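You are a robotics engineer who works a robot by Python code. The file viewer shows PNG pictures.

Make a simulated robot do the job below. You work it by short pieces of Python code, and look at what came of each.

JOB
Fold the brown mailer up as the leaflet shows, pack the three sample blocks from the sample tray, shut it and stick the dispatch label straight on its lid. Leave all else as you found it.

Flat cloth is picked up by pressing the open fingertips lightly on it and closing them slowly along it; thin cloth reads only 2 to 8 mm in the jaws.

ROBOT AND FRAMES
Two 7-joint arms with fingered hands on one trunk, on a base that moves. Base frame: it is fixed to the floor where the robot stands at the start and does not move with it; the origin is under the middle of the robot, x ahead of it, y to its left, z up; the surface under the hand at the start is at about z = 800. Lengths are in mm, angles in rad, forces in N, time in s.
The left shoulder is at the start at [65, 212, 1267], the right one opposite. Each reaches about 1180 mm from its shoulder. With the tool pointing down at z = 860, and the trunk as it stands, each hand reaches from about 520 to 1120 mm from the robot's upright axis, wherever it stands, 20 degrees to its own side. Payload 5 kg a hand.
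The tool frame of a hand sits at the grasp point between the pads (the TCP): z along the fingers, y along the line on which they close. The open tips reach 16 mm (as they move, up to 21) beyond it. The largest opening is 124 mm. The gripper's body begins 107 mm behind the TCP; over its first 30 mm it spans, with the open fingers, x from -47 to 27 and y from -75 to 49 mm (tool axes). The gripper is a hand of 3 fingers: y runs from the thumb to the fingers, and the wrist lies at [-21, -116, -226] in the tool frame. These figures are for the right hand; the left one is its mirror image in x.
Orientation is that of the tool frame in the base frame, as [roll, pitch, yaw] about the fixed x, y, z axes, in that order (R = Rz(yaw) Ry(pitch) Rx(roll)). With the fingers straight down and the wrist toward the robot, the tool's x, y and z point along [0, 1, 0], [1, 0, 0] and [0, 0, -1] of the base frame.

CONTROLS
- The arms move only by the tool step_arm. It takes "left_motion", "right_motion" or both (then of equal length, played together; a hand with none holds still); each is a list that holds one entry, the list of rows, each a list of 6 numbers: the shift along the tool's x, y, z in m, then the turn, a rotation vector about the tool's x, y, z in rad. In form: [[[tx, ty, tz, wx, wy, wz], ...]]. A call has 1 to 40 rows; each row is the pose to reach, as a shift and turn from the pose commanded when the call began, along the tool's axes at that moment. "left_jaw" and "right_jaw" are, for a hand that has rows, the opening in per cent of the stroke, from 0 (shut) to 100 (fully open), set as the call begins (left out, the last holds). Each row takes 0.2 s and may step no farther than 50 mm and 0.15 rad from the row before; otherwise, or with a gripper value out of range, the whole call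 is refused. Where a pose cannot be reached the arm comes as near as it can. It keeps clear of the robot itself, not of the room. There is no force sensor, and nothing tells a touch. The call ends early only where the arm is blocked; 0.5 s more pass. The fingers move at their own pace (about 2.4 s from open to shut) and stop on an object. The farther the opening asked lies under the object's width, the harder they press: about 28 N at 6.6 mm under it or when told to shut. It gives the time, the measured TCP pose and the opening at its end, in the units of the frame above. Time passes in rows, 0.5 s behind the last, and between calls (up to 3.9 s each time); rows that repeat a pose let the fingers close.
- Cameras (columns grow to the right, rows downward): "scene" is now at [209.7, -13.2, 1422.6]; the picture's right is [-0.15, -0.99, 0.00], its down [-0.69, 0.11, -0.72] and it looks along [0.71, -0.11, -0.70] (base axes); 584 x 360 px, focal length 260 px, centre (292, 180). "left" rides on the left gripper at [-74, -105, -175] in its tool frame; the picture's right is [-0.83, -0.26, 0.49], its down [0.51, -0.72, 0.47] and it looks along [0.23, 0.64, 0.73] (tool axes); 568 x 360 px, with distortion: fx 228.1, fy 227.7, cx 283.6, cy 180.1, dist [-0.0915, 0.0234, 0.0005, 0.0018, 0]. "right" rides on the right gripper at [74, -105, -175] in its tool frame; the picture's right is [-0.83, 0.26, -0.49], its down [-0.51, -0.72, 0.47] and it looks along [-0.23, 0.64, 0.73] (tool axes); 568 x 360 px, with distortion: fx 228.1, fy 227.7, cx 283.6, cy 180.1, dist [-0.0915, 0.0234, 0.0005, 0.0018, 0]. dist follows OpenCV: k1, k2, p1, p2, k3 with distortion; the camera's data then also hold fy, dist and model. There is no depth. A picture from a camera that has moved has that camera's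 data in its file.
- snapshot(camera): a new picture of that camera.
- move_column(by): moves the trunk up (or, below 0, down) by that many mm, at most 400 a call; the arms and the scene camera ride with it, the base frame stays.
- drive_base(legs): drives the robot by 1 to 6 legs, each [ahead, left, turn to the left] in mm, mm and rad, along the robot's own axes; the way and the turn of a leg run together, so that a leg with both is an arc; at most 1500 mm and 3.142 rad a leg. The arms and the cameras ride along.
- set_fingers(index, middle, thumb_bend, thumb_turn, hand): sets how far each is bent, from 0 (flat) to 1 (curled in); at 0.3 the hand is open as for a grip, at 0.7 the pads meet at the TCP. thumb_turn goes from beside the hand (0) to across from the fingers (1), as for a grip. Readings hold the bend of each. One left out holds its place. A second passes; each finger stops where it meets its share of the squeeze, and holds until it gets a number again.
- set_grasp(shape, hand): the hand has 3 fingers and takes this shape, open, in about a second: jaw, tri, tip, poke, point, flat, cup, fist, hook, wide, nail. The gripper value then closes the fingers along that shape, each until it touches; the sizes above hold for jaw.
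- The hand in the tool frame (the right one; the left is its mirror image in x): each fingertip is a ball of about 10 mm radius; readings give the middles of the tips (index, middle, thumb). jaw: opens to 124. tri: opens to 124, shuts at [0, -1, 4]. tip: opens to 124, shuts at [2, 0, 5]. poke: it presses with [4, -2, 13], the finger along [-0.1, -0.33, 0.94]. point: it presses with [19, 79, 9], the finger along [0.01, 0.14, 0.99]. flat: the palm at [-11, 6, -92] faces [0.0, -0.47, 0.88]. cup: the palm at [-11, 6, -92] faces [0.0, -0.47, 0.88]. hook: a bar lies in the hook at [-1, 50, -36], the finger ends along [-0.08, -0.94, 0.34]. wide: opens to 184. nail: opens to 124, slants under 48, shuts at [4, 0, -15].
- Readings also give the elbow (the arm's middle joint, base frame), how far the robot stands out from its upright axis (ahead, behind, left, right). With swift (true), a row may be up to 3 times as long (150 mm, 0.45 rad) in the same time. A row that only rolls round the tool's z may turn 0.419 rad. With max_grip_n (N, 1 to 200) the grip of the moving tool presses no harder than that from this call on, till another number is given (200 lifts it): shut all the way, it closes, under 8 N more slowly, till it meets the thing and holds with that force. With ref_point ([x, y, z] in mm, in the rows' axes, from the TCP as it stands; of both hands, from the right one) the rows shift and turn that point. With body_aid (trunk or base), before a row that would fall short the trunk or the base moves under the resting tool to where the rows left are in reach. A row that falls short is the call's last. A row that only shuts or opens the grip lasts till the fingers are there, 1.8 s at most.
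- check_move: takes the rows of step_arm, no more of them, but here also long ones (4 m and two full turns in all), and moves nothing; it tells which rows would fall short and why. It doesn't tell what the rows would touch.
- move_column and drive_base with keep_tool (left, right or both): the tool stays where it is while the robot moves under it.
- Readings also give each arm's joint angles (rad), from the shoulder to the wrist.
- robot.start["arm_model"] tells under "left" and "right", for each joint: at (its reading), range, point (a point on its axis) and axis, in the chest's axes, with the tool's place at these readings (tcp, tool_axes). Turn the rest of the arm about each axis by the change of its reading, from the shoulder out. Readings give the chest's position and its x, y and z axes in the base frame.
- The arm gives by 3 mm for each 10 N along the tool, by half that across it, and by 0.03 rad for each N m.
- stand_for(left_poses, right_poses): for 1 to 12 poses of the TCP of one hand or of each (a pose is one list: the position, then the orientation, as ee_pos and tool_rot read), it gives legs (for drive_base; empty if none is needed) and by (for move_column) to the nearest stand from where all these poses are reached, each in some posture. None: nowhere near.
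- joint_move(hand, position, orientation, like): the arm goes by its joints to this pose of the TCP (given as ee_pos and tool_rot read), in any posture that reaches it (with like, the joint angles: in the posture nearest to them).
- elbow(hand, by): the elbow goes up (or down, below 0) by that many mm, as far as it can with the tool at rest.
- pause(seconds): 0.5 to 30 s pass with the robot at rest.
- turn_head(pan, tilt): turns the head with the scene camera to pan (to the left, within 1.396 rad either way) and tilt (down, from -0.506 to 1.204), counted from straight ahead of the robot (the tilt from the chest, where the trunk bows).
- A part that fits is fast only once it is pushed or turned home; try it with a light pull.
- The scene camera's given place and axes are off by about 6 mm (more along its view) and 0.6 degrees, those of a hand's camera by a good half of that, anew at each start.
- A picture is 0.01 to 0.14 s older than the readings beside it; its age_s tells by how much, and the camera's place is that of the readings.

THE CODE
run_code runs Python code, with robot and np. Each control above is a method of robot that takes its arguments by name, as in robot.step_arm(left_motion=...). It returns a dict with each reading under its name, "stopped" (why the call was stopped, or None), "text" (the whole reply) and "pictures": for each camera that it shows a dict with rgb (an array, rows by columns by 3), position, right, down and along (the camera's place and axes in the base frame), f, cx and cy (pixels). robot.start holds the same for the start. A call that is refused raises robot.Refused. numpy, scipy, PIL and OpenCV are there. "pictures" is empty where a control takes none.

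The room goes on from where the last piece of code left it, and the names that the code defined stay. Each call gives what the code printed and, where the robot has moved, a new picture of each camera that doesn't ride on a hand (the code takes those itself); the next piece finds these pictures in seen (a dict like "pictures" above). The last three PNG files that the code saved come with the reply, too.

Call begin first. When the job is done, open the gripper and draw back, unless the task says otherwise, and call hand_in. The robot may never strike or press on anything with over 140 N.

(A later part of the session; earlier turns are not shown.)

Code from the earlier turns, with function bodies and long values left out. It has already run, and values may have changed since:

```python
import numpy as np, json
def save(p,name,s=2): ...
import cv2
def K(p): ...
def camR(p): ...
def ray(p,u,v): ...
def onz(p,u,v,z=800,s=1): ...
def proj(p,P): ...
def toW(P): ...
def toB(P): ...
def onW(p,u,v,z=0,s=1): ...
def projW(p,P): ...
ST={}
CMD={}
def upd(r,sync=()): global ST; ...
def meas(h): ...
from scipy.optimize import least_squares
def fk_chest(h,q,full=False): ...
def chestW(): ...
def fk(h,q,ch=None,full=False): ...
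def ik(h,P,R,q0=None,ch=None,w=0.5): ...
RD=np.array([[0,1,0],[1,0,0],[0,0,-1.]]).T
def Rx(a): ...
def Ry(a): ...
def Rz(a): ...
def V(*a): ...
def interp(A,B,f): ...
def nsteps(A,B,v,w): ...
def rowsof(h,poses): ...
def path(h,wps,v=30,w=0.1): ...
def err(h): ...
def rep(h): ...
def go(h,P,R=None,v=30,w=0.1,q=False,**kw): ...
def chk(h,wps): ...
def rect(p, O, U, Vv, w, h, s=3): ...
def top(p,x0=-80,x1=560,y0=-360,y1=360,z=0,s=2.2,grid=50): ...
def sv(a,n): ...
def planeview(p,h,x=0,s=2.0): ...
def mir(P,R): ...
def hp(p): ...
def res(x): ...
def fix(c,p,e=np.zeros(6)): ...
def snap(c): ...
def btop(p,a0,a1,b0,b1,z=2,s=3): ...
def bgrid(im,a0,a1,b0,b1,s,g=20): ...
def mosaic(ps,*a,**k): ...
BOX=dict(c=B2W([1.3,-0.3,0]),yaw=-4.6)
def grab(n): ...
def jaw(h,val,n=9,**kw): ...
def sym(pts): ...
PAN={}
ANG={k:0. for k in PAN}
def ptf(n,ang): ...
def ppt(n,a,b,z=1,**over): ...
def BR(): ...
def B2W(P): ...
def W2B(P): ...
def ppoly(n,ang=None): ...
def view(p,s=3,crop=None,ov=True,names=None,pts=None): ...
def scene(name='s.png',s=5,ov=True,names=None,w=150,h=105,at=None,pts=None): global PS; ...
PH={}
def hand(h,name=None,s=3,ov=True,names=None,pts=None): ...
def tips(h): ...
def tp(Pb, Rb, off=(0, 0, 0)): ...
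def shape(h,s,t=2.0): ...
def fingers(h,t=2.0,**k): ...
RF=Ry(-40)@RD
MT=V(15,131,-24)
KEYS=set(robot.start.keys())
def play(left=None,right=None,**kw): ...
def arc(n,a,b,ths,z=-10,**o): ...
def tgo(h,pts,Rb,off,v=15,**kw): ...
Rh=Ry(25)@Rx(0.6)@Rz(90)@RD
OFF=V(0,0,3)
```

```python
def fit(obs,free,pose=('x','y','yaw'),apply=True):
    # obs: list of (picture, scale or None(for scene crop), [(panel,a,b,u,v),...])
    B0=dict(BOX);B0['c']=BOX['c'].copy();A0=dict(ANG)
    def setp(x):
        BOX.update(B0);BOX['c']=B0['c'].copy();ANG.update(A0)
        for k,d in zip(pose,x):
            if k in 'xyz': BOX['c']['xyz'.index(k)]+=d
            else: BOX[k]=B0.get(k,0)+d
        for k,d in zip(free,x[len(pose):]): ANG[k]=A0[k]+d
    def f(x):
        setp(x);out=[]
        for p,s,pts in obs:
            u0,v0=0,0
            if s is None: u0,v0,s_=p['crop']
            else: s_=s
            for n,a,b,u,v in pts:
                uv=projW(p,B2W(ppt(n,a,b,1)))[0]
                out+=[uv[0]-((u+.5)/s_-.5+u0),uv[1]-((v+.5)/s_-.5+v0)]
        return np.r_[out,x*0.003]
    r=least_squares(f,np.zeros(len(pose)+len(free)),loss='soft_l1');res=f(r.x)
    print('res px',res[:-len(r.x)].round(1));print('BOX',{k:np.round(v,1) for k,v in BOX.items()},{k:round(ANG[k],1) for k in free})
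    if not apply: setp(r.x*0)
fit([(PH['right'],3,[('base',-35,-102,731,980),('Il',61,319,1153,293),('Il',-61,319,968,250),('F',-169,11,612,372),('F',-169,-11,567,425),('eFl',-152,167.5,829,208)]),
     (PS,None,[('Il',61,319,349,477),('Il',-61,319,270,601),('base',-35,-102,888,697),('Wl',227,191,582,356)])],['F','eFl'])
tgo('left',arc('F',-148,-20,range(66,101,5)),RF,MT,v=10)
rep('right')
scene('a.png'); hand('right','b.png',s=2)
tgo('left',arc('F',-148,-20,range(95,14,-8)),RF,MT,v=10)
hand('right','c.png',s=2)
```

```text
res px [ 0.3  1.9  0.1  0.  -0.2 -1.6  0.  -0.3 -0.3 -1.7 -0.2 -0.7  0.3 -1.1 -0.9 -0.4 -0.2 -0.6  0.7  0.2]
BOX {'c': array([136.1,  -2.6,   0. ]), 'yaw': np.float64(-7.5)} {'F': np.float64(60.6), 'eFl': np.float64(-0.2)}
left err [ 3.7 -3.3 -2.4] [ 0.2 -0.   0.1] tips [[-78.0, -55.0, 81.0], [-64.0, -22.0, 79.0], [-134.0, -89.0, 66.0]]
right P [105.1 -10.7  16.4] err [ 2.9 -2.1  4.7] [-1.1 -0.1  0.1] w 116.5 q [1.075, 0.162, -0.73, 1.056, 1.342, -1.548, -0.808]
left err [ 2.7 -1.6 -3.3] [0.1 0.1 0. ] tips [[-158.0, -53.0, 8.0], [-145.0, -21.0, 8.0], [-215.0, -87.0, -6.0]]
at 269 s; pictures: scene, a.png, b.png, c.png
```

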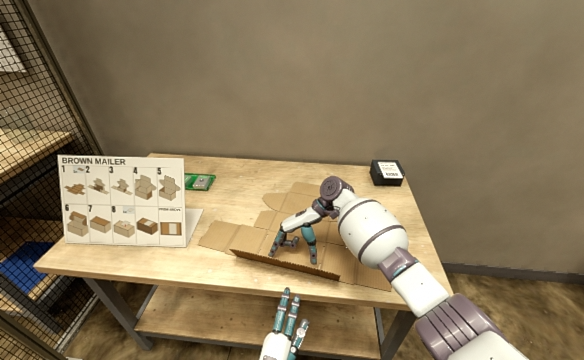

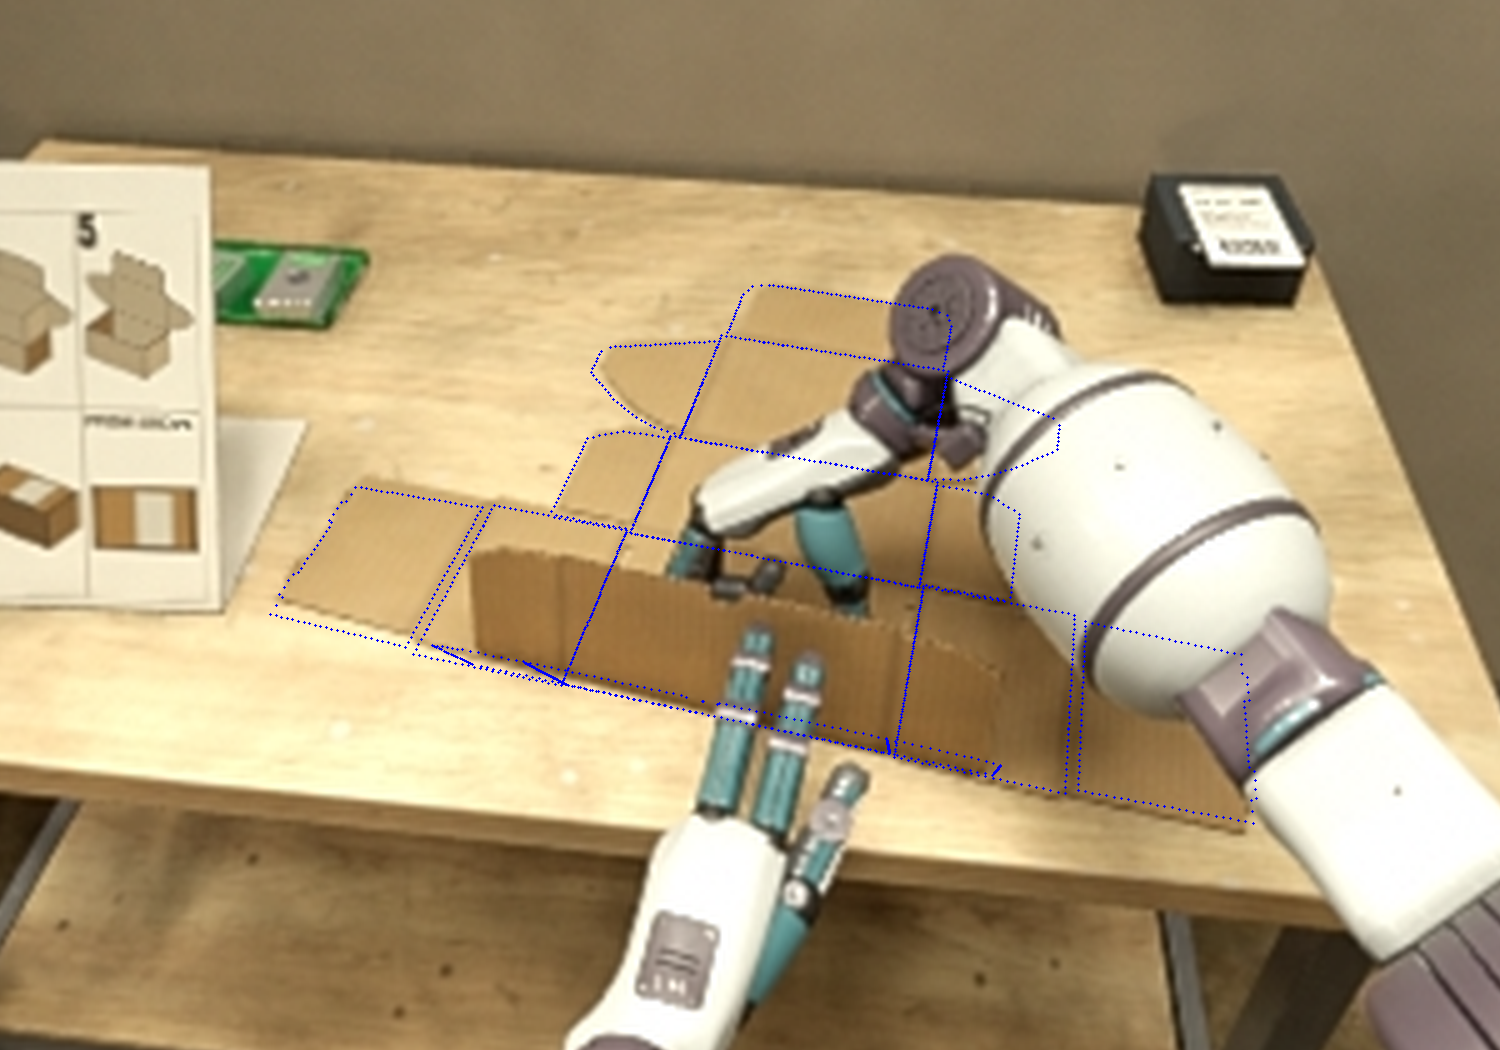

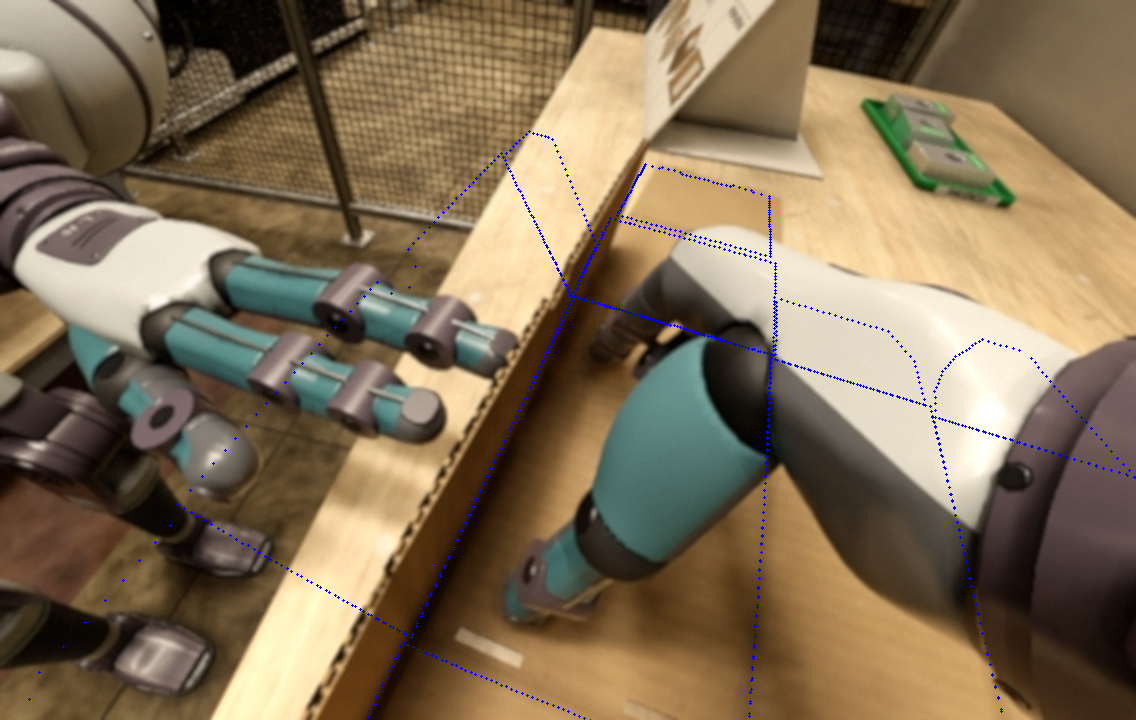

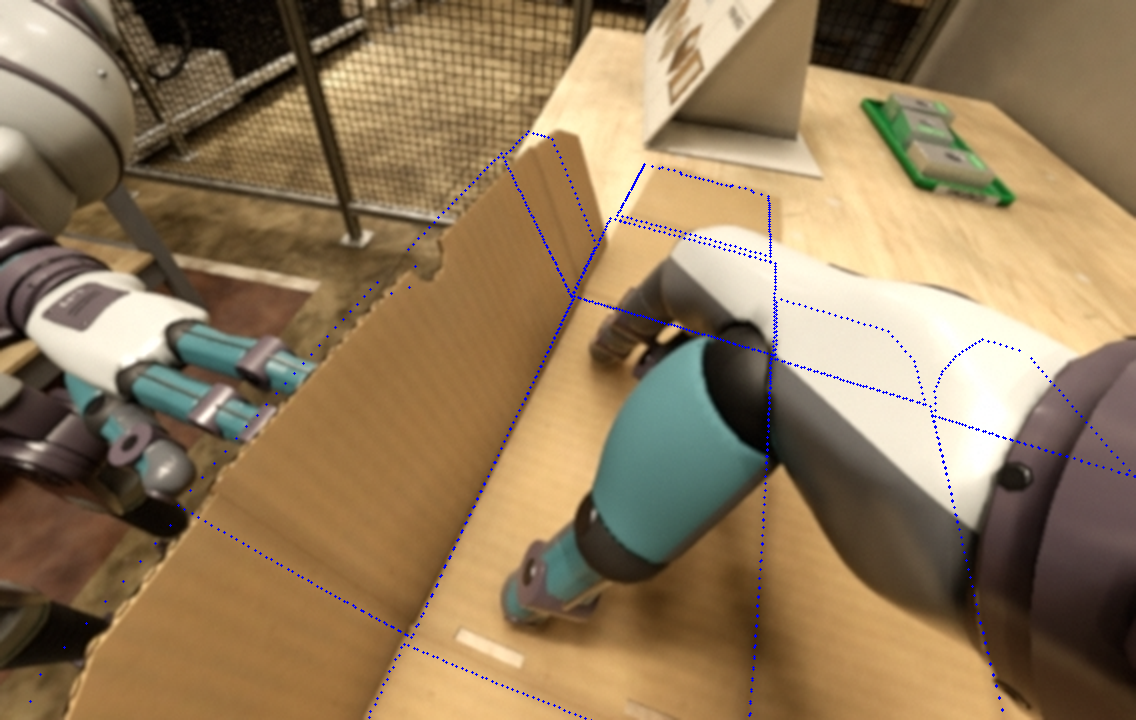

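```python
fit([(PH['right'],2,[('base',-35,-102,489,649),('Il',61,319,781,198),('Il',-61,319,655,167),('F',-169,11,437,238),('F',-169,-11,411,271),('eFl',-152,167.5,577,137)]),
     (PS,None,[('Il',61,319,360,486),('Il',-61,319,278,603),('Ir',-61,-319,1246,830),('Wl',227,191,596,366)])],['F'])
P,R=CMD['right']; go('right',P+V(0,0,25),R)
Rh=Ry(15)@Rx(0.6)@Rz(90)@RD
go('right',*tp([25,-5,35],Rh,OFF))
go('right',*tp([25,-5,9],Rh,OFF),v=8); print(tips('right'))
tgo('left',arc('F',-150,-20,range(20,126,5)),RF,MT,v=10)
rep('right')
scene('a.png'); hand('right','b.png',s=2); Pa=PH['right']
tgo('left',arc('F',-150,-20,range(120,50,-8)),RF,MT,v=10)
hand('right','c.png',s=2)
```

```text
res px [ 0.2  0.1 -0.8  0.4  0.3 -0.9  1.3  0.6 -0.9 -0.  -0.3 -1.4  0.3 -1.9 -1.  -0.5 -0.1  0.4  0.3  0.3]
BOX {'c': array([138.2,  -0.3,   0. ]), 'yaw': np.float64(-9.1)} {'F': np.float64(66.9)}
right P [102.3 -10.8  38. ] err [ 0.  -2.3  1.3] [-0.1 -0.2 -0.1] w 119.2 q [1.072, 0.178, -0.712, 1.114, 1.354, -1.567, -0.77]
right P [162.8 -12.6  37.3] err [-0.1 -3.2 -0.6] [-0.2  0.  -0.2] w 123.9 q [1.117, 0.176, -0.724, 1.073, 1.274, -1.426, -0.817]
right P [163.8 -10.7  13.9] err [ 0.9 -1.3  2. ] [-0.5  0.  -0.1] w 124.0 q [1.11, 0.157, -0.73, 1.019, 1.264, -1.4, -0.857]
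[[ 26.4  64.6  10.9]
 [ 53.8 -10.7  65.6]
 [ 26.2 -79.1  11.8]]
left err [ 0.5 -2.6  0.1] [ 0.2 -0.5  0.2] tips [[-40.0, -55.0, 77.0], [-28.0, -23.0, 77.0], [-97.0, -89.0, 61.0]]
right P [164.3 -12.8  14.8] err [ 1.5 -3.4  2.9] [-1.1 -0.1 -0.1] w 107.9 q [1.112, 0.157, -0.735, 1.018, 1.257, -1.403, -0.852]
left err [ 1.5 -2.5 -1.7] [0.2 0.  0.1] tips [[-133.0, -54.0, 63.0], [-121.0, -23.0, 62.0], [-190.0, -89.0, 48.0]]
at 285 s; pictures: scene, a.png, b.png, c.png
```

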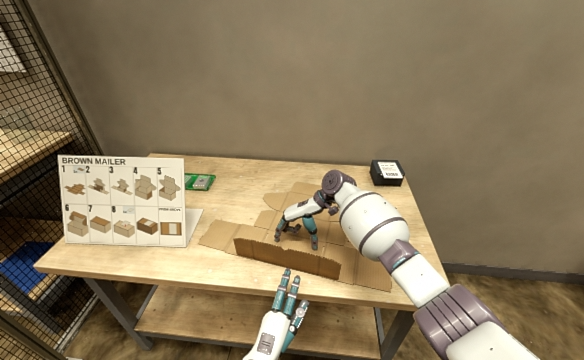

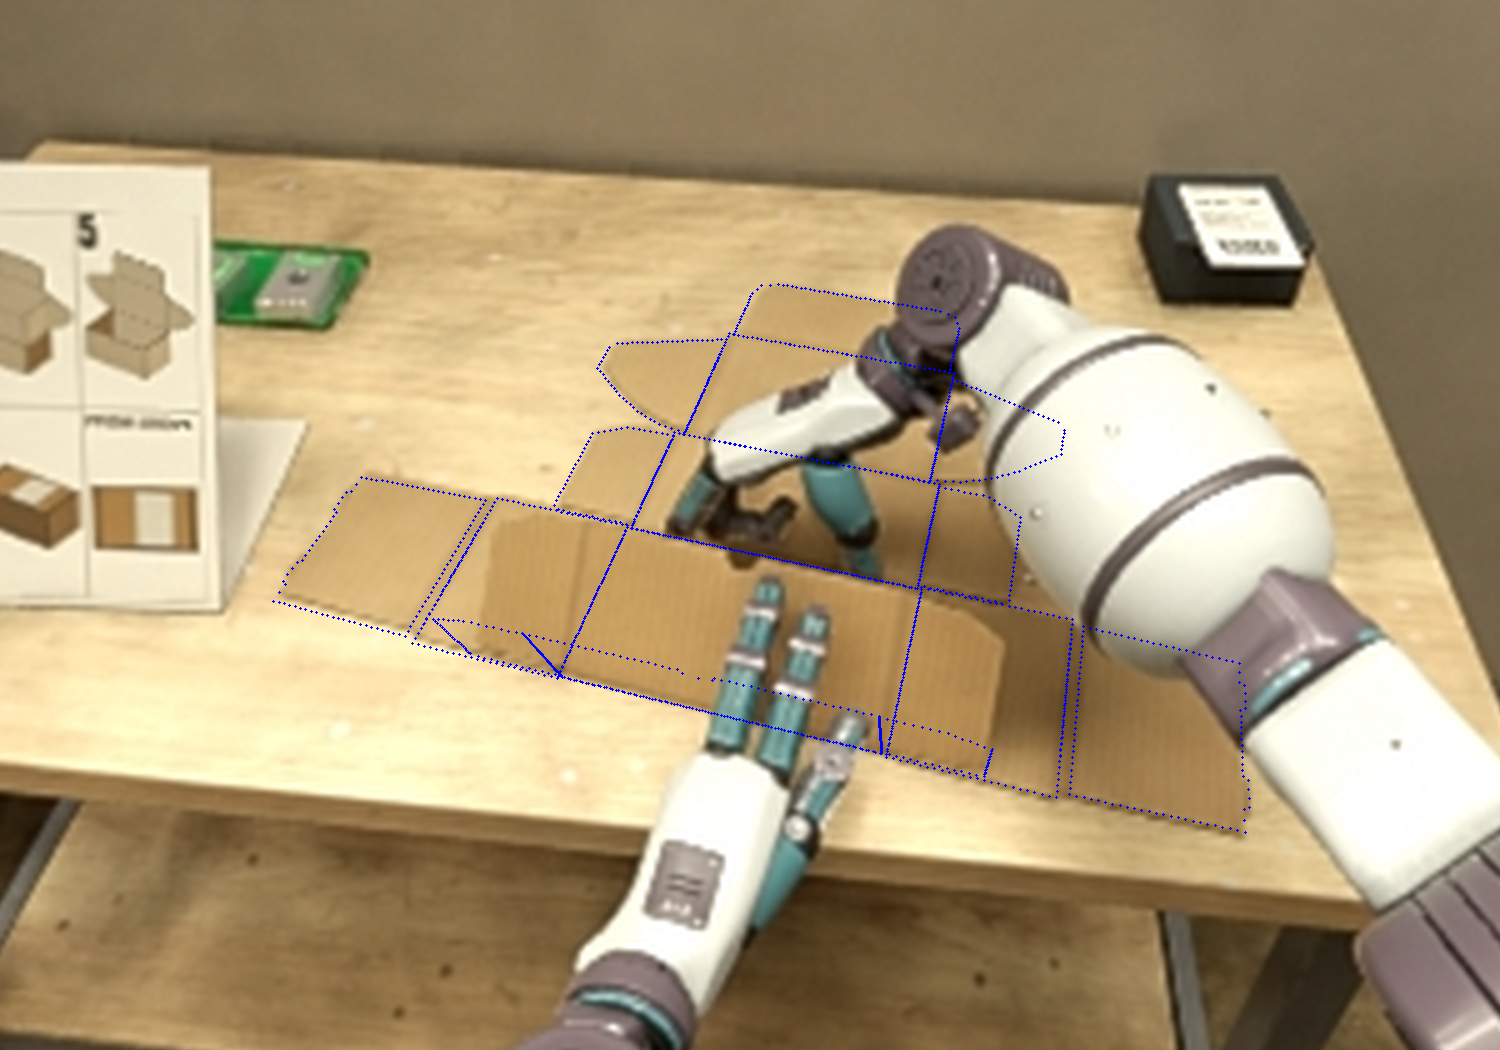

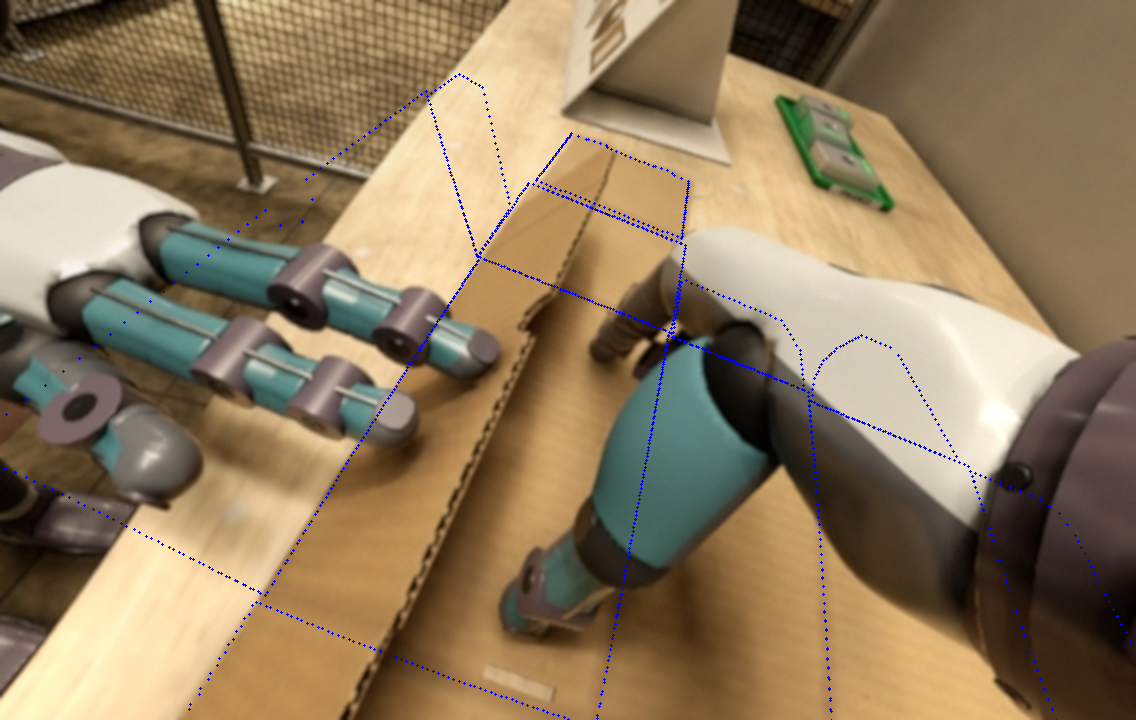

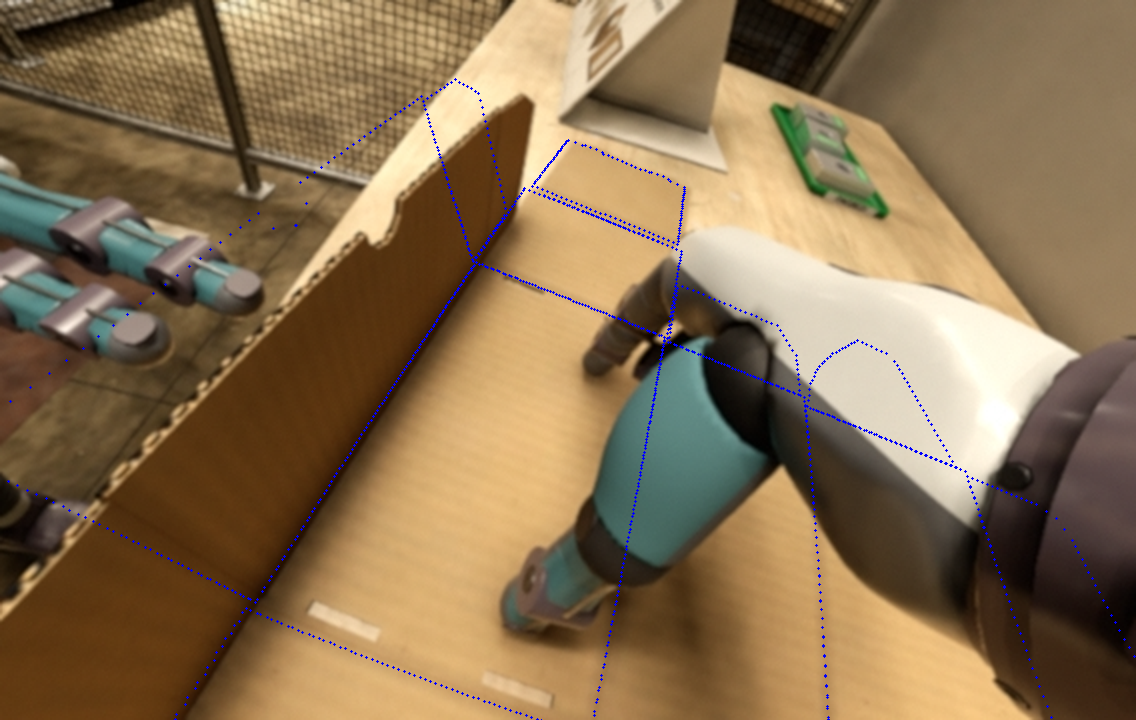

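```python
fit([(Pa,2,[('base',35,-102,519,683),('Il',61,319,689,182),('Il',-61,319,571,134),('F',-169,11,556,291),('F',-169,-11,529,327),('eFl',-152,167.5,613,152)])],['F'],apply=False)
fit([(PH['right'],2,[('base',35,-102,517,690),('base',-35,-102,344,621),('Il',61,319,685,187),('Il',-61,319,568,141),('F',-169,11,398,199),('F',-169,-11,361,233),('eFl',-152,167.5,533,100)])],['F'])
upd(robot.pause(seconds=20))
hand('right','c.png',s=2)
```

```text
res px [ 0.3 -0.8  1.1 -0.1  1.7  0.  -3.4  0.4  0.6  2.4 -4.4 -2.8]
BOX {'c': array([138.4,   0.4,   0. ]), 'yaw': np.float64(-9.6)} {'F': np.float64(124.1)}
res px [ 0.4 -0.3 -1.   1.2  0.4 -0.   0.6 -0.7 -0.1 -0.3  0.9 -0.4 -1.2 -0.1]
BOX {'c': array([139.3,   0.5,   0. ]), 'yaw': np.float64(-9.2)} {'F': np.float64(88.8)}
at 307 s; pictures: scene, c.png
```

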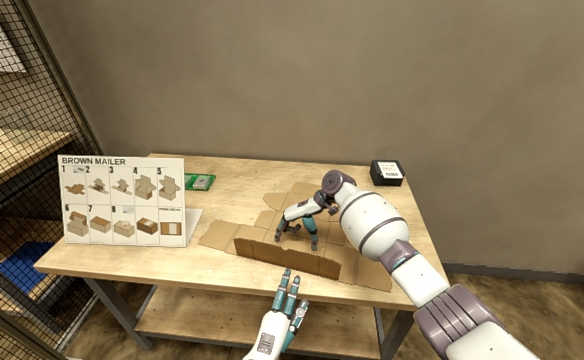

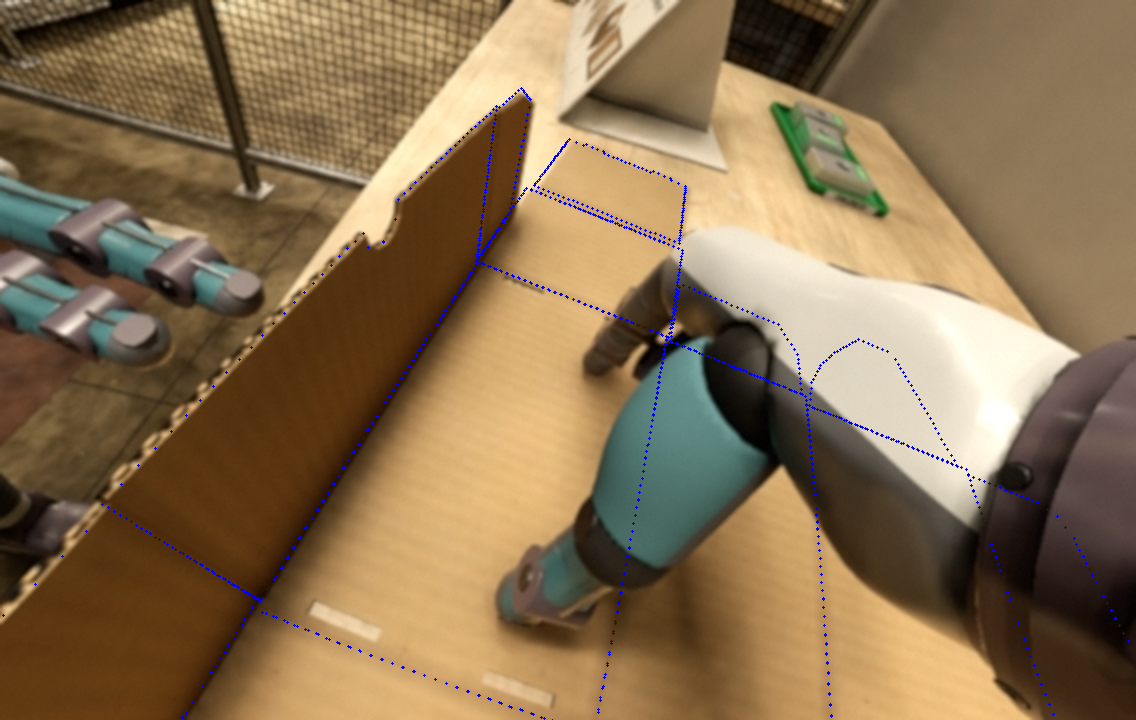

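```python
FI={'flat':[(15,82,-66),(16,107,-42),(16,118,-30)],'open':[(11,53,-43),(10,64,-12),(9,71,4)],'point':[(17,64,-49),(19,74,-17),(19,78,0)],'poke':[(6,17,-42),(5,7,-12),(4,0,4)],
    'tip':[(6,52,-43),(2,62,-12),(0,68,4)],'shut':[(10,24,-42),(9,15,-11),(8,10,5)],'curl':[(10,25,-42),(9,-5,-50),(9,-8,-68)],'wide':[(11,85,-66),(9,98,-36),(8,101,-19)]}
FM={'flat':[(-16,90,-63),(-15,117,-38),(-15,131,-24)],'open':[(-16,79,-50),(-16,80,-15),(-16,72,5)],'curl':[(-15,43,-37),(-14,8,-40),(-13,-4,-57)],'shut':[(-16,45,-37),(-16,22,-8),(-16,10,5)],'wide':[(-16,95,-68),(-16,103,-35),(-15,101,-18)]}
FTH={'open':[(3,-48,-60),(1,-66,-22),(0,-72,2)],'point':[(22,-28,-60),(23,5,-32),(23,37,-32)],'poke':[(8,-52,-60),(8,-26,-32),(8,-4,-50)],'flat':[(55,5,-95),(60,42,-72),(52,68,-58)],'side':[(62,-35,-112),(105,-45,-112),(134,-56,-109)],
     'shut':[(3,-32,-58),(1,-22,-18),(0,-11,4)],'wide':[(3,-55,-65),(1,-82,-32),(0,-103,-19)]}
SH={'jaw':('open','open','open'),'shut':('shut','shut','shut'),'flat':('flat','flat','flat'),'flatL':('flat','flat','side'),'point':('point','curl','point'),'poke':('poke','curl','poke'),'tip':('tip','curl','open'),'fist':('curl','curl','point'),'wide':('wide','wide','wide'),'flatW':('flat','flat','wide')}
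def caps(A,B,ra,rb,name,n=None):
    A=np.array(A,float);B=np.array(B,float);n=n or max(2,int(np.linalg.norm(B-A)/(0.7*min(ra,rb)))+1)
    return [(A+(B-A)*f,ra+(rb-ra)*f,name) for f in np.linspace(0,1,n)]
def handsph(h,sh):
    a,b,c=SH[sh] if isinstance(sh,str) else sh
    a=FI[a] if isinstance(a,str) else a;b=FM[b] if isinstance(b,str) else b;c=FTH[c] if isinstance(c,str) else c
    S=[]
    for m,f,nm in (((13,37,-99),a,'idx'),((-16,42,-99),b,'mid')):
        S+=caps(m,f[0],12,11,nm+'1')+caps(f[0],f[1],11,10,nm+'2')+caps(f[1],f[2],10,10,nm+'3')
    S+=caps((12,-32,-108),c[0],21,15,'th1')+caps(c[0],c[1],14,13,'th2')+caps(c[1],c[2],13,11,'th3')
    S+=caps((12,28,-104),(0,-55,-155),14,26,'palm')+caps((-20,32,-104),(-22,-55,-155),14,24,'palm')
    S+=caps((-18,-66,-168),(-21,-85,-188),34,34,'flange')+caps((-21,-116,-226),(-21,-116,-226),58,58,'wrist',1)
    S+=caps((10,-80,-180),(66,-108,-180),7,7,'cam')+caps((76,-108,-180),(76,-108,-180),22,22,'cam',1)
    P=np.array([s[0] for s in S]); 
    if h=='left': P[:,0]*=-1
    return P,np.array([s[1] for s in S]),[s[2] for s in S]
def armsph(h,pose,sh,q=None):
    P,r,nm=handsph(h,sh); P=pose[0]+P@pose[1].T
    if q is not None:
        _,_,J=fk(h,q,full=True); el,wr=J[3],J[5]; d=(el-wr)/np.linalg.norm(el-wr)
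        S=caps(wr+d*40,wr+d*110,42,48,'fore')+caps(wr+d*150,wr+d*200,76,76,'fore')+caps(wr+d*270,el,45,45,'fore')+caps(el,el,62,62,'elbow',1)+caps(el,J[1],55,70,'upper')
        P=np.vstack([P,[s[0] for s in S]]);r=np.r_[r,[s[1] for s in S]];nm=nm+[s[2] for s in S]
    return P,r,nm
def polydist(Q,poly):
    poly=np.array(poly,float);A=poly;B=np.roll(poly,-1,0);D=B-A
    t=np.clip(((Q[:,None,:2]-A)*D).sum(2)/np.maximum((D*D).sum(1),1e-9),0,1); d=np.linalg.norm(Q[:,None,:2]-A-t[...,None]*D,axis=2).min(1)
    y=Q[:,1:2];x=Q[:,0:1]
    cr=((A[:,1]>y)!=(B[:,1]>y))&(x<A[:,0]+(y-A[:,1])*D[:,0]/np.where(D[:,1]==0,1e-9,D[:,1])); d[cr.sum(1)%2==1]=0
    return np.hypot(d,Q[:,2]-1)
OBST={'table':(V(-5,-475,-110),V(680,790,0)),'leaflet':(V(88,343,0),V(305,790,295)),'disp':(V(522,-452,0),V(660,-325,75)),'wall':(V(700,-2000,-800),V(900,2000,2000)),'fence':(V(-2000,930,-800),V(900,1000,2000))}
def clear(h,pose,sh,ang=None,q=None,lim=12,other=None):
    P,r,nm=armsph(h,pose,sh,q);out=[];Pb=W2B(P);ang={**ANG,**(ang or {})}
    def add(n,d):
        seen_=set()
        for i in np.argsort(d)[:25]:
            g=nm[i][:2]
            if d[i]<lim and g not in seen_: seen_.add(g);out.append((round(d[i]),n,nm[i]))
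    for n in PAN:
        R,t=ptf(n,ang); add(n,polydist((Pb-t)@R,PAN[n][3])-r-1)
    for n,(lo,hi) in OBST.items(): add(n,np.linalg.norm(np.maximum(np.maximum(lo-P,P-hi),0),axis=1)-r)
    if other is not None:
        P2,r2,nm2=other; D=np.linalg.norm(P[:,None]-P2,axis=2)-r[:,None]-r2; i,j=np.unravel_index(D.argmin(),D.shape)
        if D[i,j]<40: out.append((round(D[i,j]),'OTHER:'+nm2[j],nm[i]))
    return ' '.join(f'{n}/{m}:{d}' for d,n,m in sorted(out))
def plan(h,poses,sh,angs=None,q0=None,lim=12,other=None,labels=None):
    q=np.array(ST[h+'_joint angles']) if q0 is None else q0
    for i,ps in enumerate(poses):
        q,e=ik(h,*ps,q0=q); el=fk(h,q,full=True)[2][3]
        print(labels[i] if labels else i,'e%.0f'%e,np.round(q,1),'el',el.round(),clear(h,ps,sh,angs[i] if angs else None,q,lim,other))
    return q
def cur(h,sh): return armsph(h,meas(h),sh,ST[h+'_joint angles'])
def drawsph(im,p,S,s,u0=0,v0=0):
    P,r,nm=S; z=((toB(P)-p['position'])@camR(p))[:,2]; uv=(projW(p,P)-[u0,v0]+.5)*s-.5
    m=np.zeros(im.shape[:2],'u1')
    for (u,v),rr,zz in zip(uv,r,z):
        if zz>60: cv2.circle(m,(int(u),int(v)),int(rr*p['f']/zz*s),1,-1)
    cs,_=cv2.findContours(m,cv2.RETR_LIST,cv2.CHAIN_APPROX_NONE); im=np.ascontiguousarray(im); cv2.drawContours(im,cs,-1,(255,0,0),1); return im
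PS=snap('scene'); im=view(PS,4,(130,110,530,360))
for h,sh in (('left','flat'),('right','tip')): im=drawsph(im,PS,cur(h,sh),4,130,110)
sv(im,'a.png')
print(clear('right',meas('right'),'tip',q=ST['right_joint angles'],lim=40))
```

```text
base/idx3:0 base/th3:0 table/idx3:2 table/th3:2 Sr/th3:20 K/th3:31 K/idx3:32 base/mid1:35 Sl/idx3:36 table/mid1:37 K/mid1:38
at 309 s; pictures: a.png
```

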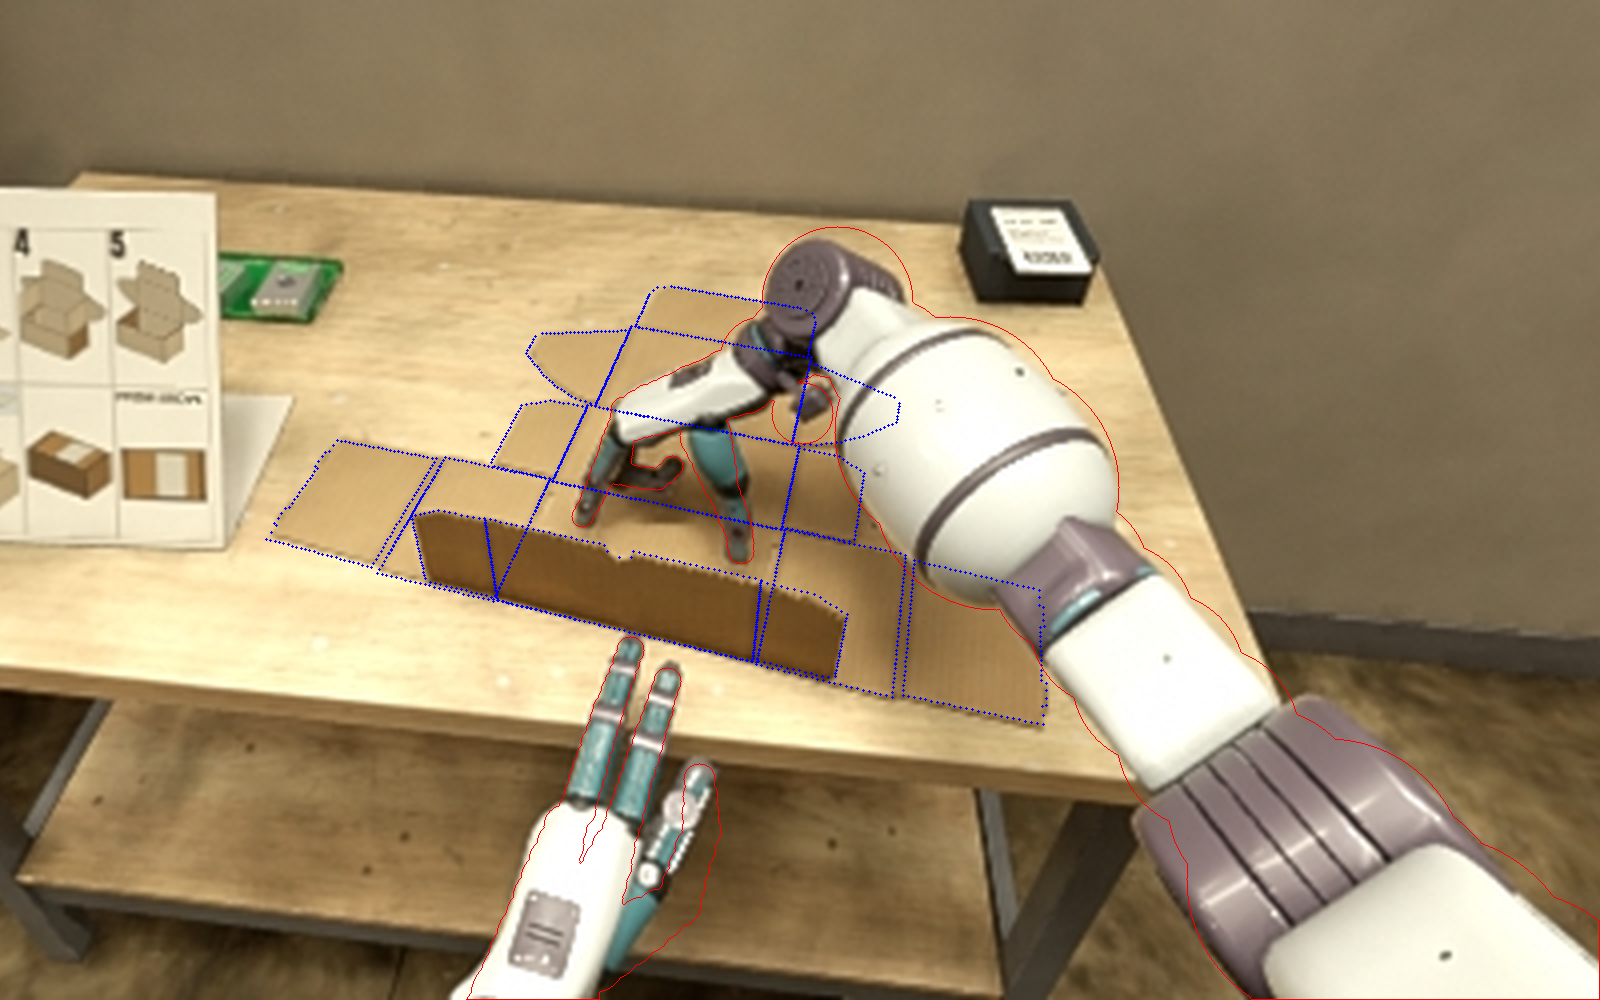

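```python
FTH['flat']=[(40,5,-95),(48,42,-72),(52,68,-58)]
def unit(v): v=np.array(v,float); return v/np.linalg.norm(v)
def orient(f,n,d=(0,0.766,0.643)):
    # tool axes so that tool direction d (in the y-z plane) points along f and the palm side faces n
    d=unit(d); m=V(0,-d[2],d[1]); f=unit(f); n=unit(np.array(n,float)-f*np.dot(n,f))
    return np.array([f,n,np.cross(f,n)]).T@np.array([d,m,np.cross(d,m)])
MR=V(-15,131,-24); IR=V(16,118,-30)
def kpose(K,slant,yawin=0,a=130,b=-80,roll=0):
    R,t=ptf('K',{**ANG,'K':K})
    f=V(np.sin(np.radians(yawin)),np.cos(np.radians(yawin)),-np.tan(np.radians(slant)))
    Rb=R@orient(f,Ry(roll)@V(0,0,1))
    return tp(R@V(a,b,-11)+t,Rb,MR)
BOX0=dict(BOX)
BOX=dict(c=V(110,-50,0),yaw=-10)
ch0=chestW(); print(ch0[0])
_chestW=chestW
def setchest(d=None):
    global chestW
    if d is None: chestW=_chestW
    else:
        c,C=_chestW(); chestW=lambda:(c+np.array(d,float),C)
setchest([100,0,0])
Ks=[(12,15),(25,12),(45,5),(65,0),(85,-5),(105,-8),(125,-8)]
for q0 in ([0.9,0.5,-0.3,1.2,1.0,-1.2,1.5],[0.9,0.5,-0.3,1.2,-2,1.2,-1.5],[0.9,0.5,-0.3,1.2,1.0,-1.2,-2.5]):
    plan('right',[kpose(K,s) for K,s in Ks],'flat',[{'K':K} for K,s in Ks],q0=np.array(q0),labels=Ks)
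    print()
setchest();BOX=dict(BOX0)
```

```text
[-563.   -73.3  539.9]
(12, 15) e0 [ 0.5  0.2  0.   1.4  1.8 -1.5  1.4] el [-292. -403.   94.] eKr/idx2:-11 eKr/mid2:-11 table/mid3:-8 K/idx3:-7 K/mid2:-4 L/idx3:-1 Wr/idx3:1 table/idx3:6 Wr/th3:8
(25, 12) e0 [ 0.5  0.2  0.1  1.4  1.8 -1.5  1.2] el [-305. -395.   88.] eKr/idx2:-11 eKr/mid1:-11 K/idx3:-6 K/mid2:-3 L/idx3:0 Wr/idx3:1 Wr/th3:5 table/fore:6 table/mid3:7
(45, 5) e0 [ 0.5  0.2  0.1  1.3  1.8 -1.6  0.8] el [-304. -387.   87.] table/fore:-9 eKr/idx1:-7 eKr/mid1:-6 K/idx3:-4 Wr/th3:-3 table/wrist:-2 L/idx3:0 K/mid2:1 Wr/idx3:3
(65, 0) e0 [ 0.5  0.2  0.1  1.3  1.8 -1.7  0.4] el [-299. -389.   89.] table/fore:-13 Wr/th3:-10 table/wrist:-8 K/idx3:-3 eKr/idx3:-1 K/mid3:1 L/idx3:1 eKr/mid1:1 Wr/idx3:3
(85, -5) e0 [ 0.5  0.2  0.1  1.3  1.8 -1.8  0.1] el [-291. -397.   93.] Wr/th3:-9 table/fore:-8 table/wrist:-3 K/idx3:-2 K/mid3:1 eKr/idx3:1 L/idx3:2 Wr/idx3:4 eKr/mid2:5
(105, -8) e0 [ 0.5  0.3  0.   1.3  1.7 -1.8 -0.2] el [-298. -407.   94.] Wr/th3:-5 K/idx3:-1 K/mid3:1 eKr/idx3:2 table/fore:2 L/idx3:3 Wr/idx3:4 eKr/mid2:6
(125, -8) e0 [ 0.5  0.3  0.   1.4  1.6 -1.8 -0.6] el [-325. -412.   87.] Wr/th3:-5 K/idx3:-1 K/mid3:1 eKr/idx3:2 L/idx3:3 Wr/idx3:4 eKr/mid2:6 table/fore:10

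(12, 15) e0 [ 0.5  0.3  0.   1.4 -1.3  1.4 -1.7] el [-293. -414.   97.] eKr/idx2:-11 eKr/mid2:-11 table/mid3:-8 K/idx3:-7 K/mid2:-4 L/idx3:-1 Wr/idx3:1 table/idx3:6 Wr/th3:8
(25, 12) e0 [ 0.5  0.3  0.   1.4 -1.3  1.5 -2. ] el [-306. -406.   91.] eKr/idx2:-11 eKr/mid1:-11 K/idx3:-6 K/mid2:-3 L/idx3:0 Wr/idx3:1 Wr/th3:5 table/fore:7 table/mid3:7
(45, 5) e0 [ 0.5  0.2  0.1  1.3 -1.3  1.6 -2.4] el [-305. -397.   89.] table/fore:-8 eKr/idx1:-7 eKr/mid1:-6 K/idx3:-4 Wr/th3:-3 table/wrist:-2 L/idx3:0 K/mid2:1 Wr/idx3:3
(65, 0) e0 [ 0.5  0.2  0.1  1.3 -1.3  1.7 -2.7] el [-300. -397.   90.] table/fore:-12 Wr/th3:-10 table/wrist:-8 K/idx3:-3 eKr/idx3:-1 K/mid3:1 L/idx3:1 eKr/mid1:1 Wr/idx3:3
(85, -5) e12 [ 0.6  0.1  0.3  1.3 -1.5  2.  -3. ] el [-285. -338.   84.] Wr/th3:-9 table/fore:-7 table/wrist:-3 K/idx3:-2 K/mid3:1 eKr/idx3:1 L/idx3:2 Wr/idx3:4 eKr/mid2:5
(105, -8) e76 [ 0.5  0.2  0.2  1.5 -1.6  1.9 -3. ] el [-319. -373.   79.] Wr/th3:-5 K/idx3:-1 K/mid3:1 eKr/idx3:2 L/idx3:3 Wr/idx3:4 eKr/mid2:6
(125, -8) e129 [ 0.5  0.7 -0.4  1.8 -1.6  1.1 -3. ] el [-345. -596.  183.] Wr/th3:-5 K/idx3:-1 K/mid3:1 eKr/idx3:2 L/idx3:3 Wr/idx3:4 eKr/mid2:6

(12, 15) e0 [ 1.   0.9 -1.3  1.4 -0.1  0.9 -2.3] el [-201. -623.  295.] eKr/idx2:-11 eKr/mid2:-11 table/mid3:-8 K/idx3:-7 K/mid2:-4 L/idx3:-1 Wr/idx3:1 table/idx3:6 Wr/th3:8
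(25, 12) e0 [ 1.   0.9 -1.2  1.4 -0.1  1.  -2.6] el [-218. -626.  283.] eKr/idx2:-11 eKr/mid1:-11 K/idx3:-6 K/mid2:-3 L/idx3:0 Wr/idx3:1 Wr/th3:5 table/mid3:7
(45, 5) e0 [ 0.9  0.8 -1.2  1.3 -0.2  1.1 -2.9] el [-227. -615.  262.] eKr/idx1:-7 eKr/mid1:-6 K/idx3:-4 Wr/th3:-3 table/wrist:-2 L/idx3:0 K/mid2:1 Wr/idx3:3
(65, 0) e0 [ 0.6  0.6 -0.6  1.3 -0.7  1.3 -3. ] el [-277. -556.  175.] Wr/th3:-10 table/wrist:-8 K/idx3:-3 eKr/idx3:-1 K/mid3:1 L/idx3:1 eKr/mid1:1 Wr/idx3:3
(85, -5) e12 [ 0.6  0.1  0.3  1.3 -1.5  2.  -3. ] el [-285. -338.   84.] Wr/th3:-9 table/fore:-7 table/wrist:-3 K/idx3:-2 K/mid3:1 eKr/idx3:1 L/idx3:2 Wr/idx3:4 eKr/mid2:5
(105, -8) e76 [ 0.5  0.2  0.2  1.5 -1.6  1.9 -3. ] el [-319. -373.   79.] Wr/th3:-5 K/idx3:-1 K/mid3:1 eKr/idx3:2 L/idx3:3 Wr/idx3:4 eKr/mid2:6
(125, -8) e129 [ 0.5  0.7 -0.4  1.8 -1.6  1.1 -3. ] el [-345. -596.  183.] Wr/th3:-5 K/idx3:-1 K/mid3:1 eKr/idx3:2 L/idx3:3 Wr/idx3:4 eKr/mid2:6
at 309 s; pictures: none, as the robot has not moved
```

```python
def kpose(K,down=20,fwd=0,a=150,b=-88,z=-11,roll=0):
    R,t=ptf('K',{**ANG,'K':K})
    f=Rz(-fwd)@Rx(-down)@V(0,1,0)
    Rb=orient(f,R@Ry(roll)@V(0,0,1))
    return tp(R@V(a,b,z)+t,Rb,IR)
BOX=dict(c=V(85,-50,0),yaw=-8)
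Ks=[(12,17,0),(25,17,0),(45,17,-5),(65,17,-5),(85,17,-5),(105,15,0),(125,12,3)]
for q0 in ([0.9,0.5,-0.3,1.2,1.0,-1.2,1.5],[0.9,0.5,-0.3,1.2,1.0,-1.2,-2.5]):
    plan('right',[kpose(*k) for k in Ks],'flatL',[{'K':k[0]} for k in Ks],q0=np.array(q0),labels=Ks)
    print()
RLh=Rx(-0.6)@Rz(-90)@RD
plan('left',[tp([-66.5,25,78],RD)],'shut')
plan('left',[tp([35,5,12],RLh,OFF)]*2,'tip',[{'K':0},{'K':85}])
for lean,a,b in [(25,10,20),(30,12,20),(30,12,80),(35,15,80),(25,5,80)]:
    plan('left',[tp([a,b,12],Ry(-lean)@RLh,OFF)],'tip',[{'K':126}],labels=[(lean,a,b)])
BOX=dict(BOX0)
```

```text
(12, 17, 0) e0 [ 0.8  0.2  0.   1.   1.7 -1.6  1.3] el [-292. -388.  139.] eKr/idx1:-11 eKr/mid1:-11 table/mid2:-10 table/idx3:-3 K/idx2:-2 K/mid2:2 L/idx2:11
(25, 17, 0) e0 [ 0.8  0.2 -0.   1.1  1.7 -1.6  1.1] el [-294. -393.  139.] eKr/idx1:-12 eKr/mid1:-12 table/mid3:-5 K/idx2:-1 K/mid2:3 L/idx2:10 Wr/idx2:11
(45, 17, -5) e0 [ 0.8  0.3 -0.   1.   1.7 -1.8  0.8] el [-275. -405.  155.] eKr/mid1:-6 eKr/idx1:-5 K/idx2:1 K/mid2:5 Wr/idx2:8 L/idx2:9
(65, 17, -5) e0 [ 0.8  0.3 -0.1  1.1  1.7 -1.8  0.5] el [-289. -414.  148.] K/idx3:1 eKr/idx1:1 eKr/mid1:2 K/mid3:5 L/idx2:10 Wr/idx2:10
(85, 17, -5) e0 [ 0.8  0.3 -0.1  1.2  1.6 -1.8  0.2] el [-305. -423.  141.] K/idx3:1 K/mid3:4 eKr/idx2:4 eKr/mid3:7 L/idx2:11
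(105, 15, 0) e0 [ 0.6  0.3 -0.1  1.3  1.6 -1.7 -0.1] el [-347. -426.  119.] K/idx3:1 K/mid3:4 eKr/idx2:4 eKr/mid3:7 L/idx3:12
(125, 12, 3) e0 [ 0.6  0.3 -0.   1.4  1.5 -1.6 -0.5] el [-379. -424.  105.] K/idx3:1 K/mid3:4 eKr/idx2:4 eKr/mid2:8 L/idx3:12

(12, 17, 0) e0 [ 1.2  0.7 -1.4  1.  -0.2  1.1 -2.3] el [-227. -559.  300.] eKr/idx1:-11 eKr/mid1:-11 table/mid2:-10 table/idx3:-3 K/idx2:-2 K/mid2:2 L/idx2:11
(25, 17, 0) e0 [ 1.2  0.7 -1.4  1.1 -0.2  1.1 -2.5] el [-231. -566.  302.] eKr/idx1:-12 eKr/mid1:-12 table/mid3:-5 K/idx2:-1 K/mid2:3 L/idx2:10 Wr/idx2:11
(45, 17, -5) e0 [ 1.2  0.7 -1.4  1.  -0.3  1.3 -2.7] el [-221. -560.  309.] eKr/mid1:-6 eKr/idx1:-5 K/idx2:1 K/mid2:5 Wr/idx2:8 L/idx2:9
(65, 17, -5) e0 [ 1.2  0.7 -1.2  1.1 -0.5  1.3 -3. ] el [-240. -571.  297.] K/idx3:1 eKr/idx1:1 eKr/mid1:2 K/mid3:5 L/idx2:10 Wr/idx2:10
(85, 17, -5) e0 [ 0.8  0.4 -0.2  1.2 -1.4  1.7 -3. ] el [-305. -460.  156.] K/idx3:1 K/mid3:4 eKr/idx2:4 eKr/mid3:7 L/idx2:11
(105, 15, 0) e52 [ 0.6  0.4 -0.1  1.5 -1.6  1.6 -3. ] el [-370. -465.  125.] K/idx3:1 K/mid3:4 eKr/idx2:4 eKr/mid3:7 L/idx3:12
(125, 12, 3) e100 [ 0.7  0.8 -0.7  1.7 -1.6  0.9 -3. ] el [-382. -616.  226.] K/idx3:1 K/mid3:4 eKr/idx2:4 eKr/mid2:8 L/idx3:12

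0 e0 [ 0.8  0.6 -0.9  2.1  0.3 -1.5  0.8] el [-323.  377.  182.] F/th3:-3 F/idx3:1 F/mid3:1
0 e0 [ 1.4  0.5 -1.5  1.3 -1.3  1.   2. ] el [-155.  355.  357.] base/th3:-1 base/idx3:0 table/th3:1 table/idx3:2
1 e0 [ 1.4  0.5 -1.5  1.3 -1.3  1.   2. ] el [-155.  355.  357.] Wl/wrist:-22 L/wrist:-18 T/wrist:-16 L/flange:-7 Wl/flange:-6 L/palm:-1 base/th3:-1 base/idx3:0 table/th3:1 table/idx3:2 K/mid1:9 T/flange:9 K/palm:11 L/mid1:12
(25, 10, 20) e0 [ 1.2  0.7 -1.3  1.7 -1.8  0.7  2.1] el [-242.  431.  304.] L/flange:-24 Wl/flange:-20 L/palm:-18 T/flange:-11 L/mid1:-9 T/wrist:-8 Wl/wrist:-5 Wl/palm:-4 L/wrist:-3 F/th1:-1 K/mid1:-1 base/th3:-1 base/idx3:0 table/th3:1 table/idx3:2 F/palm:6 Wl/cam:6 Sl/th3:8 F/idx1:11 T/palm:11 T/cam:12
(30, 12, 20) e0 [ 1.9  0.6 -2.4  1.7 -0.8 -0.1  1.5] el [-125.  371.  536.] L/flange:-33 Wl/flange:-29 L/palm:-24 T/flange:-20 T/wrist:-14 Wl/wrist:-8 F/th1:-7 L/wrist:-7 Wl/palm:-4 F/palm:-3 L/mid1:-2 base/th3:-1 base/idx3:0 table/th3:1 table/idx3:2 K/mid1:3 F/idx1:5 Sl/th3:8
(30, 12, 80) e0 [ 1.1  0.8 -1.3  1.7 -1.7  0.6  1.9] el [-275.  466.  310.] Wl/flange:-33 Wl/palm:-24 L/palm:-17 eFl/th1:-7 F/th1:-5 F/palm:-3 L/mid1:-2 Sl/th3:-1 base/idx3:0 table/th3:1 table/idx3:2 K/mid1:3 F/idx1:5 eFl/palm:5 Wl/wrist:11
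(35, 15, 80) e0 [ 1.1  0.8 -1.2  1.7 -1.8  0.6  1.9] el [-291.  468.  295.] Wl/flange:-21 Wl/palm:-15 eFl/th1:-12 F/palm:-11 F/th1:-9 L/palm:-9 eFl/palm:-2 Sl/th3:-1 base/idx3:0 F/idx1:1 table/th3:1 table/idx3:2 L/mid1:4 K/mid1:6
(25, 5, 80) e0 [ 1.2  0.8 -1.3  1.7 -1.7  0.7  1.9] el [-263.  464.  322.] Wl/flange:-28 L/palm:-18 Wl/palm:-17 L/mid1:-5 eFl/th1:-5 F/th1:-4 Sl/th3:-1 base/idx3:0 F/palm:1 table/th3:1 table/idx3:2 K/mid1:4 F/idx1:6 eFl/palm:11 Wl/th1:12
at 309 s; pictures: none, as the robot has not moved
```

```python
def jpath(h,target,qseed=None,sh=None,other=None,v=30,w=0.11,lim=25,start=None):
    q0=np.array(ST[h+'_joint angles']); S=start or CMD[h]; q0,_=ik(h,*S,q0=q0)
    q1,e=ik(h,*target,q0=q0 if qseed is None else np.array(qseed,float))
    assert e<1,('ik',e,q1)
    N=200;F=[fk(h,q0+(q1-q0)*f) for f in np.linspace(0,1,N+1)];F[-1]=target
    out=[];last=S;qs=[]
    for i in range(1,N+1):
        if i==N or nsteps(last,F[i+1],v,w)>1: out.append(F[i]);last=F[i];qs.append(q0+(q1-q0)*i/N)
    if sh:
        for i in range(0,len(out),2):
            c=clear(h,out[i],sh,q=qs[i],lim=lim,other=other)
            if c: print(' ',i,'/',len(out),out[i][0].round(),c)
    print('jpath',len(out),'rows',q0.round(1),'->',q1.round(1))
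    return out
P,R=CMD['right']; play(right=path('right',[(P+V(0,0,40),R),(P+V(0,-30,150),R),(P+V(0,-300,170),R)]))
fingers('right',t=1,index=0,middle=0,thumb_bend=0,thumb_turn=0)
go('left',*tp([-110,25,160],Ry(-30)@RD))
shape('left','jaw',2)
BOXN=dict(c=V(85,-50,0),yaw=-8)
BOX=BOXN
def kpose(K,down=17,fwd=0,a=158,b=-88,z=-11,rho=None):
    R,t=ptf('K',{**ANG,'K':K}); rho=K if rho is None else rho
    f=Rz(-fwd)@Rx(-down)@V(0,1,0)
    return tp(R@V(a,b,z)+t,orient(f,Ry(-rho)@V(0,0,1)),IR)
RU=orient(Rx(-17)@V(0,1,0),V(0,0,1))
wait=tp([158,-230,120],RU,IR)
BOX=dict(BOX0:=dict(c=V(139.3,0.5,0),yaw=-9.2))
pp=jpath('right',wait,[0.8,0.2,0,1,1.7,-1.6,1.3],'flatL',cur('left','jaw'))
```

```text
right [0.07, 0.48, 0.0, 0.57] [[14.9, 108.8, -19.3], [-15.6, 49.0, -8.9], [74.6, -94.2, -29.2]]
left P [ 36.8  38.5 156.4] err [ 2.1 -4.2 -3.6] [-0.1  0.3  0.2] w 0.1 q [0.684, 0.822, -0.873, 2.293, -0.136, -1.117, 1.084]
left jaw [0.31, 0.3, 0.21, 0.99] [[-8.7, 68.8, 4.3], [15.0, 72.1, 4.9], [0.2, -72.9, 1.4]]
jpath 29 rows [ 1.2  0.6 -0.5  1.2  1.5 -1.7 -0.9] -> [ 0.8  0.4  0.1  1.2  1.8 -1.7  1.7]
at 322 s; pictures: scene
```

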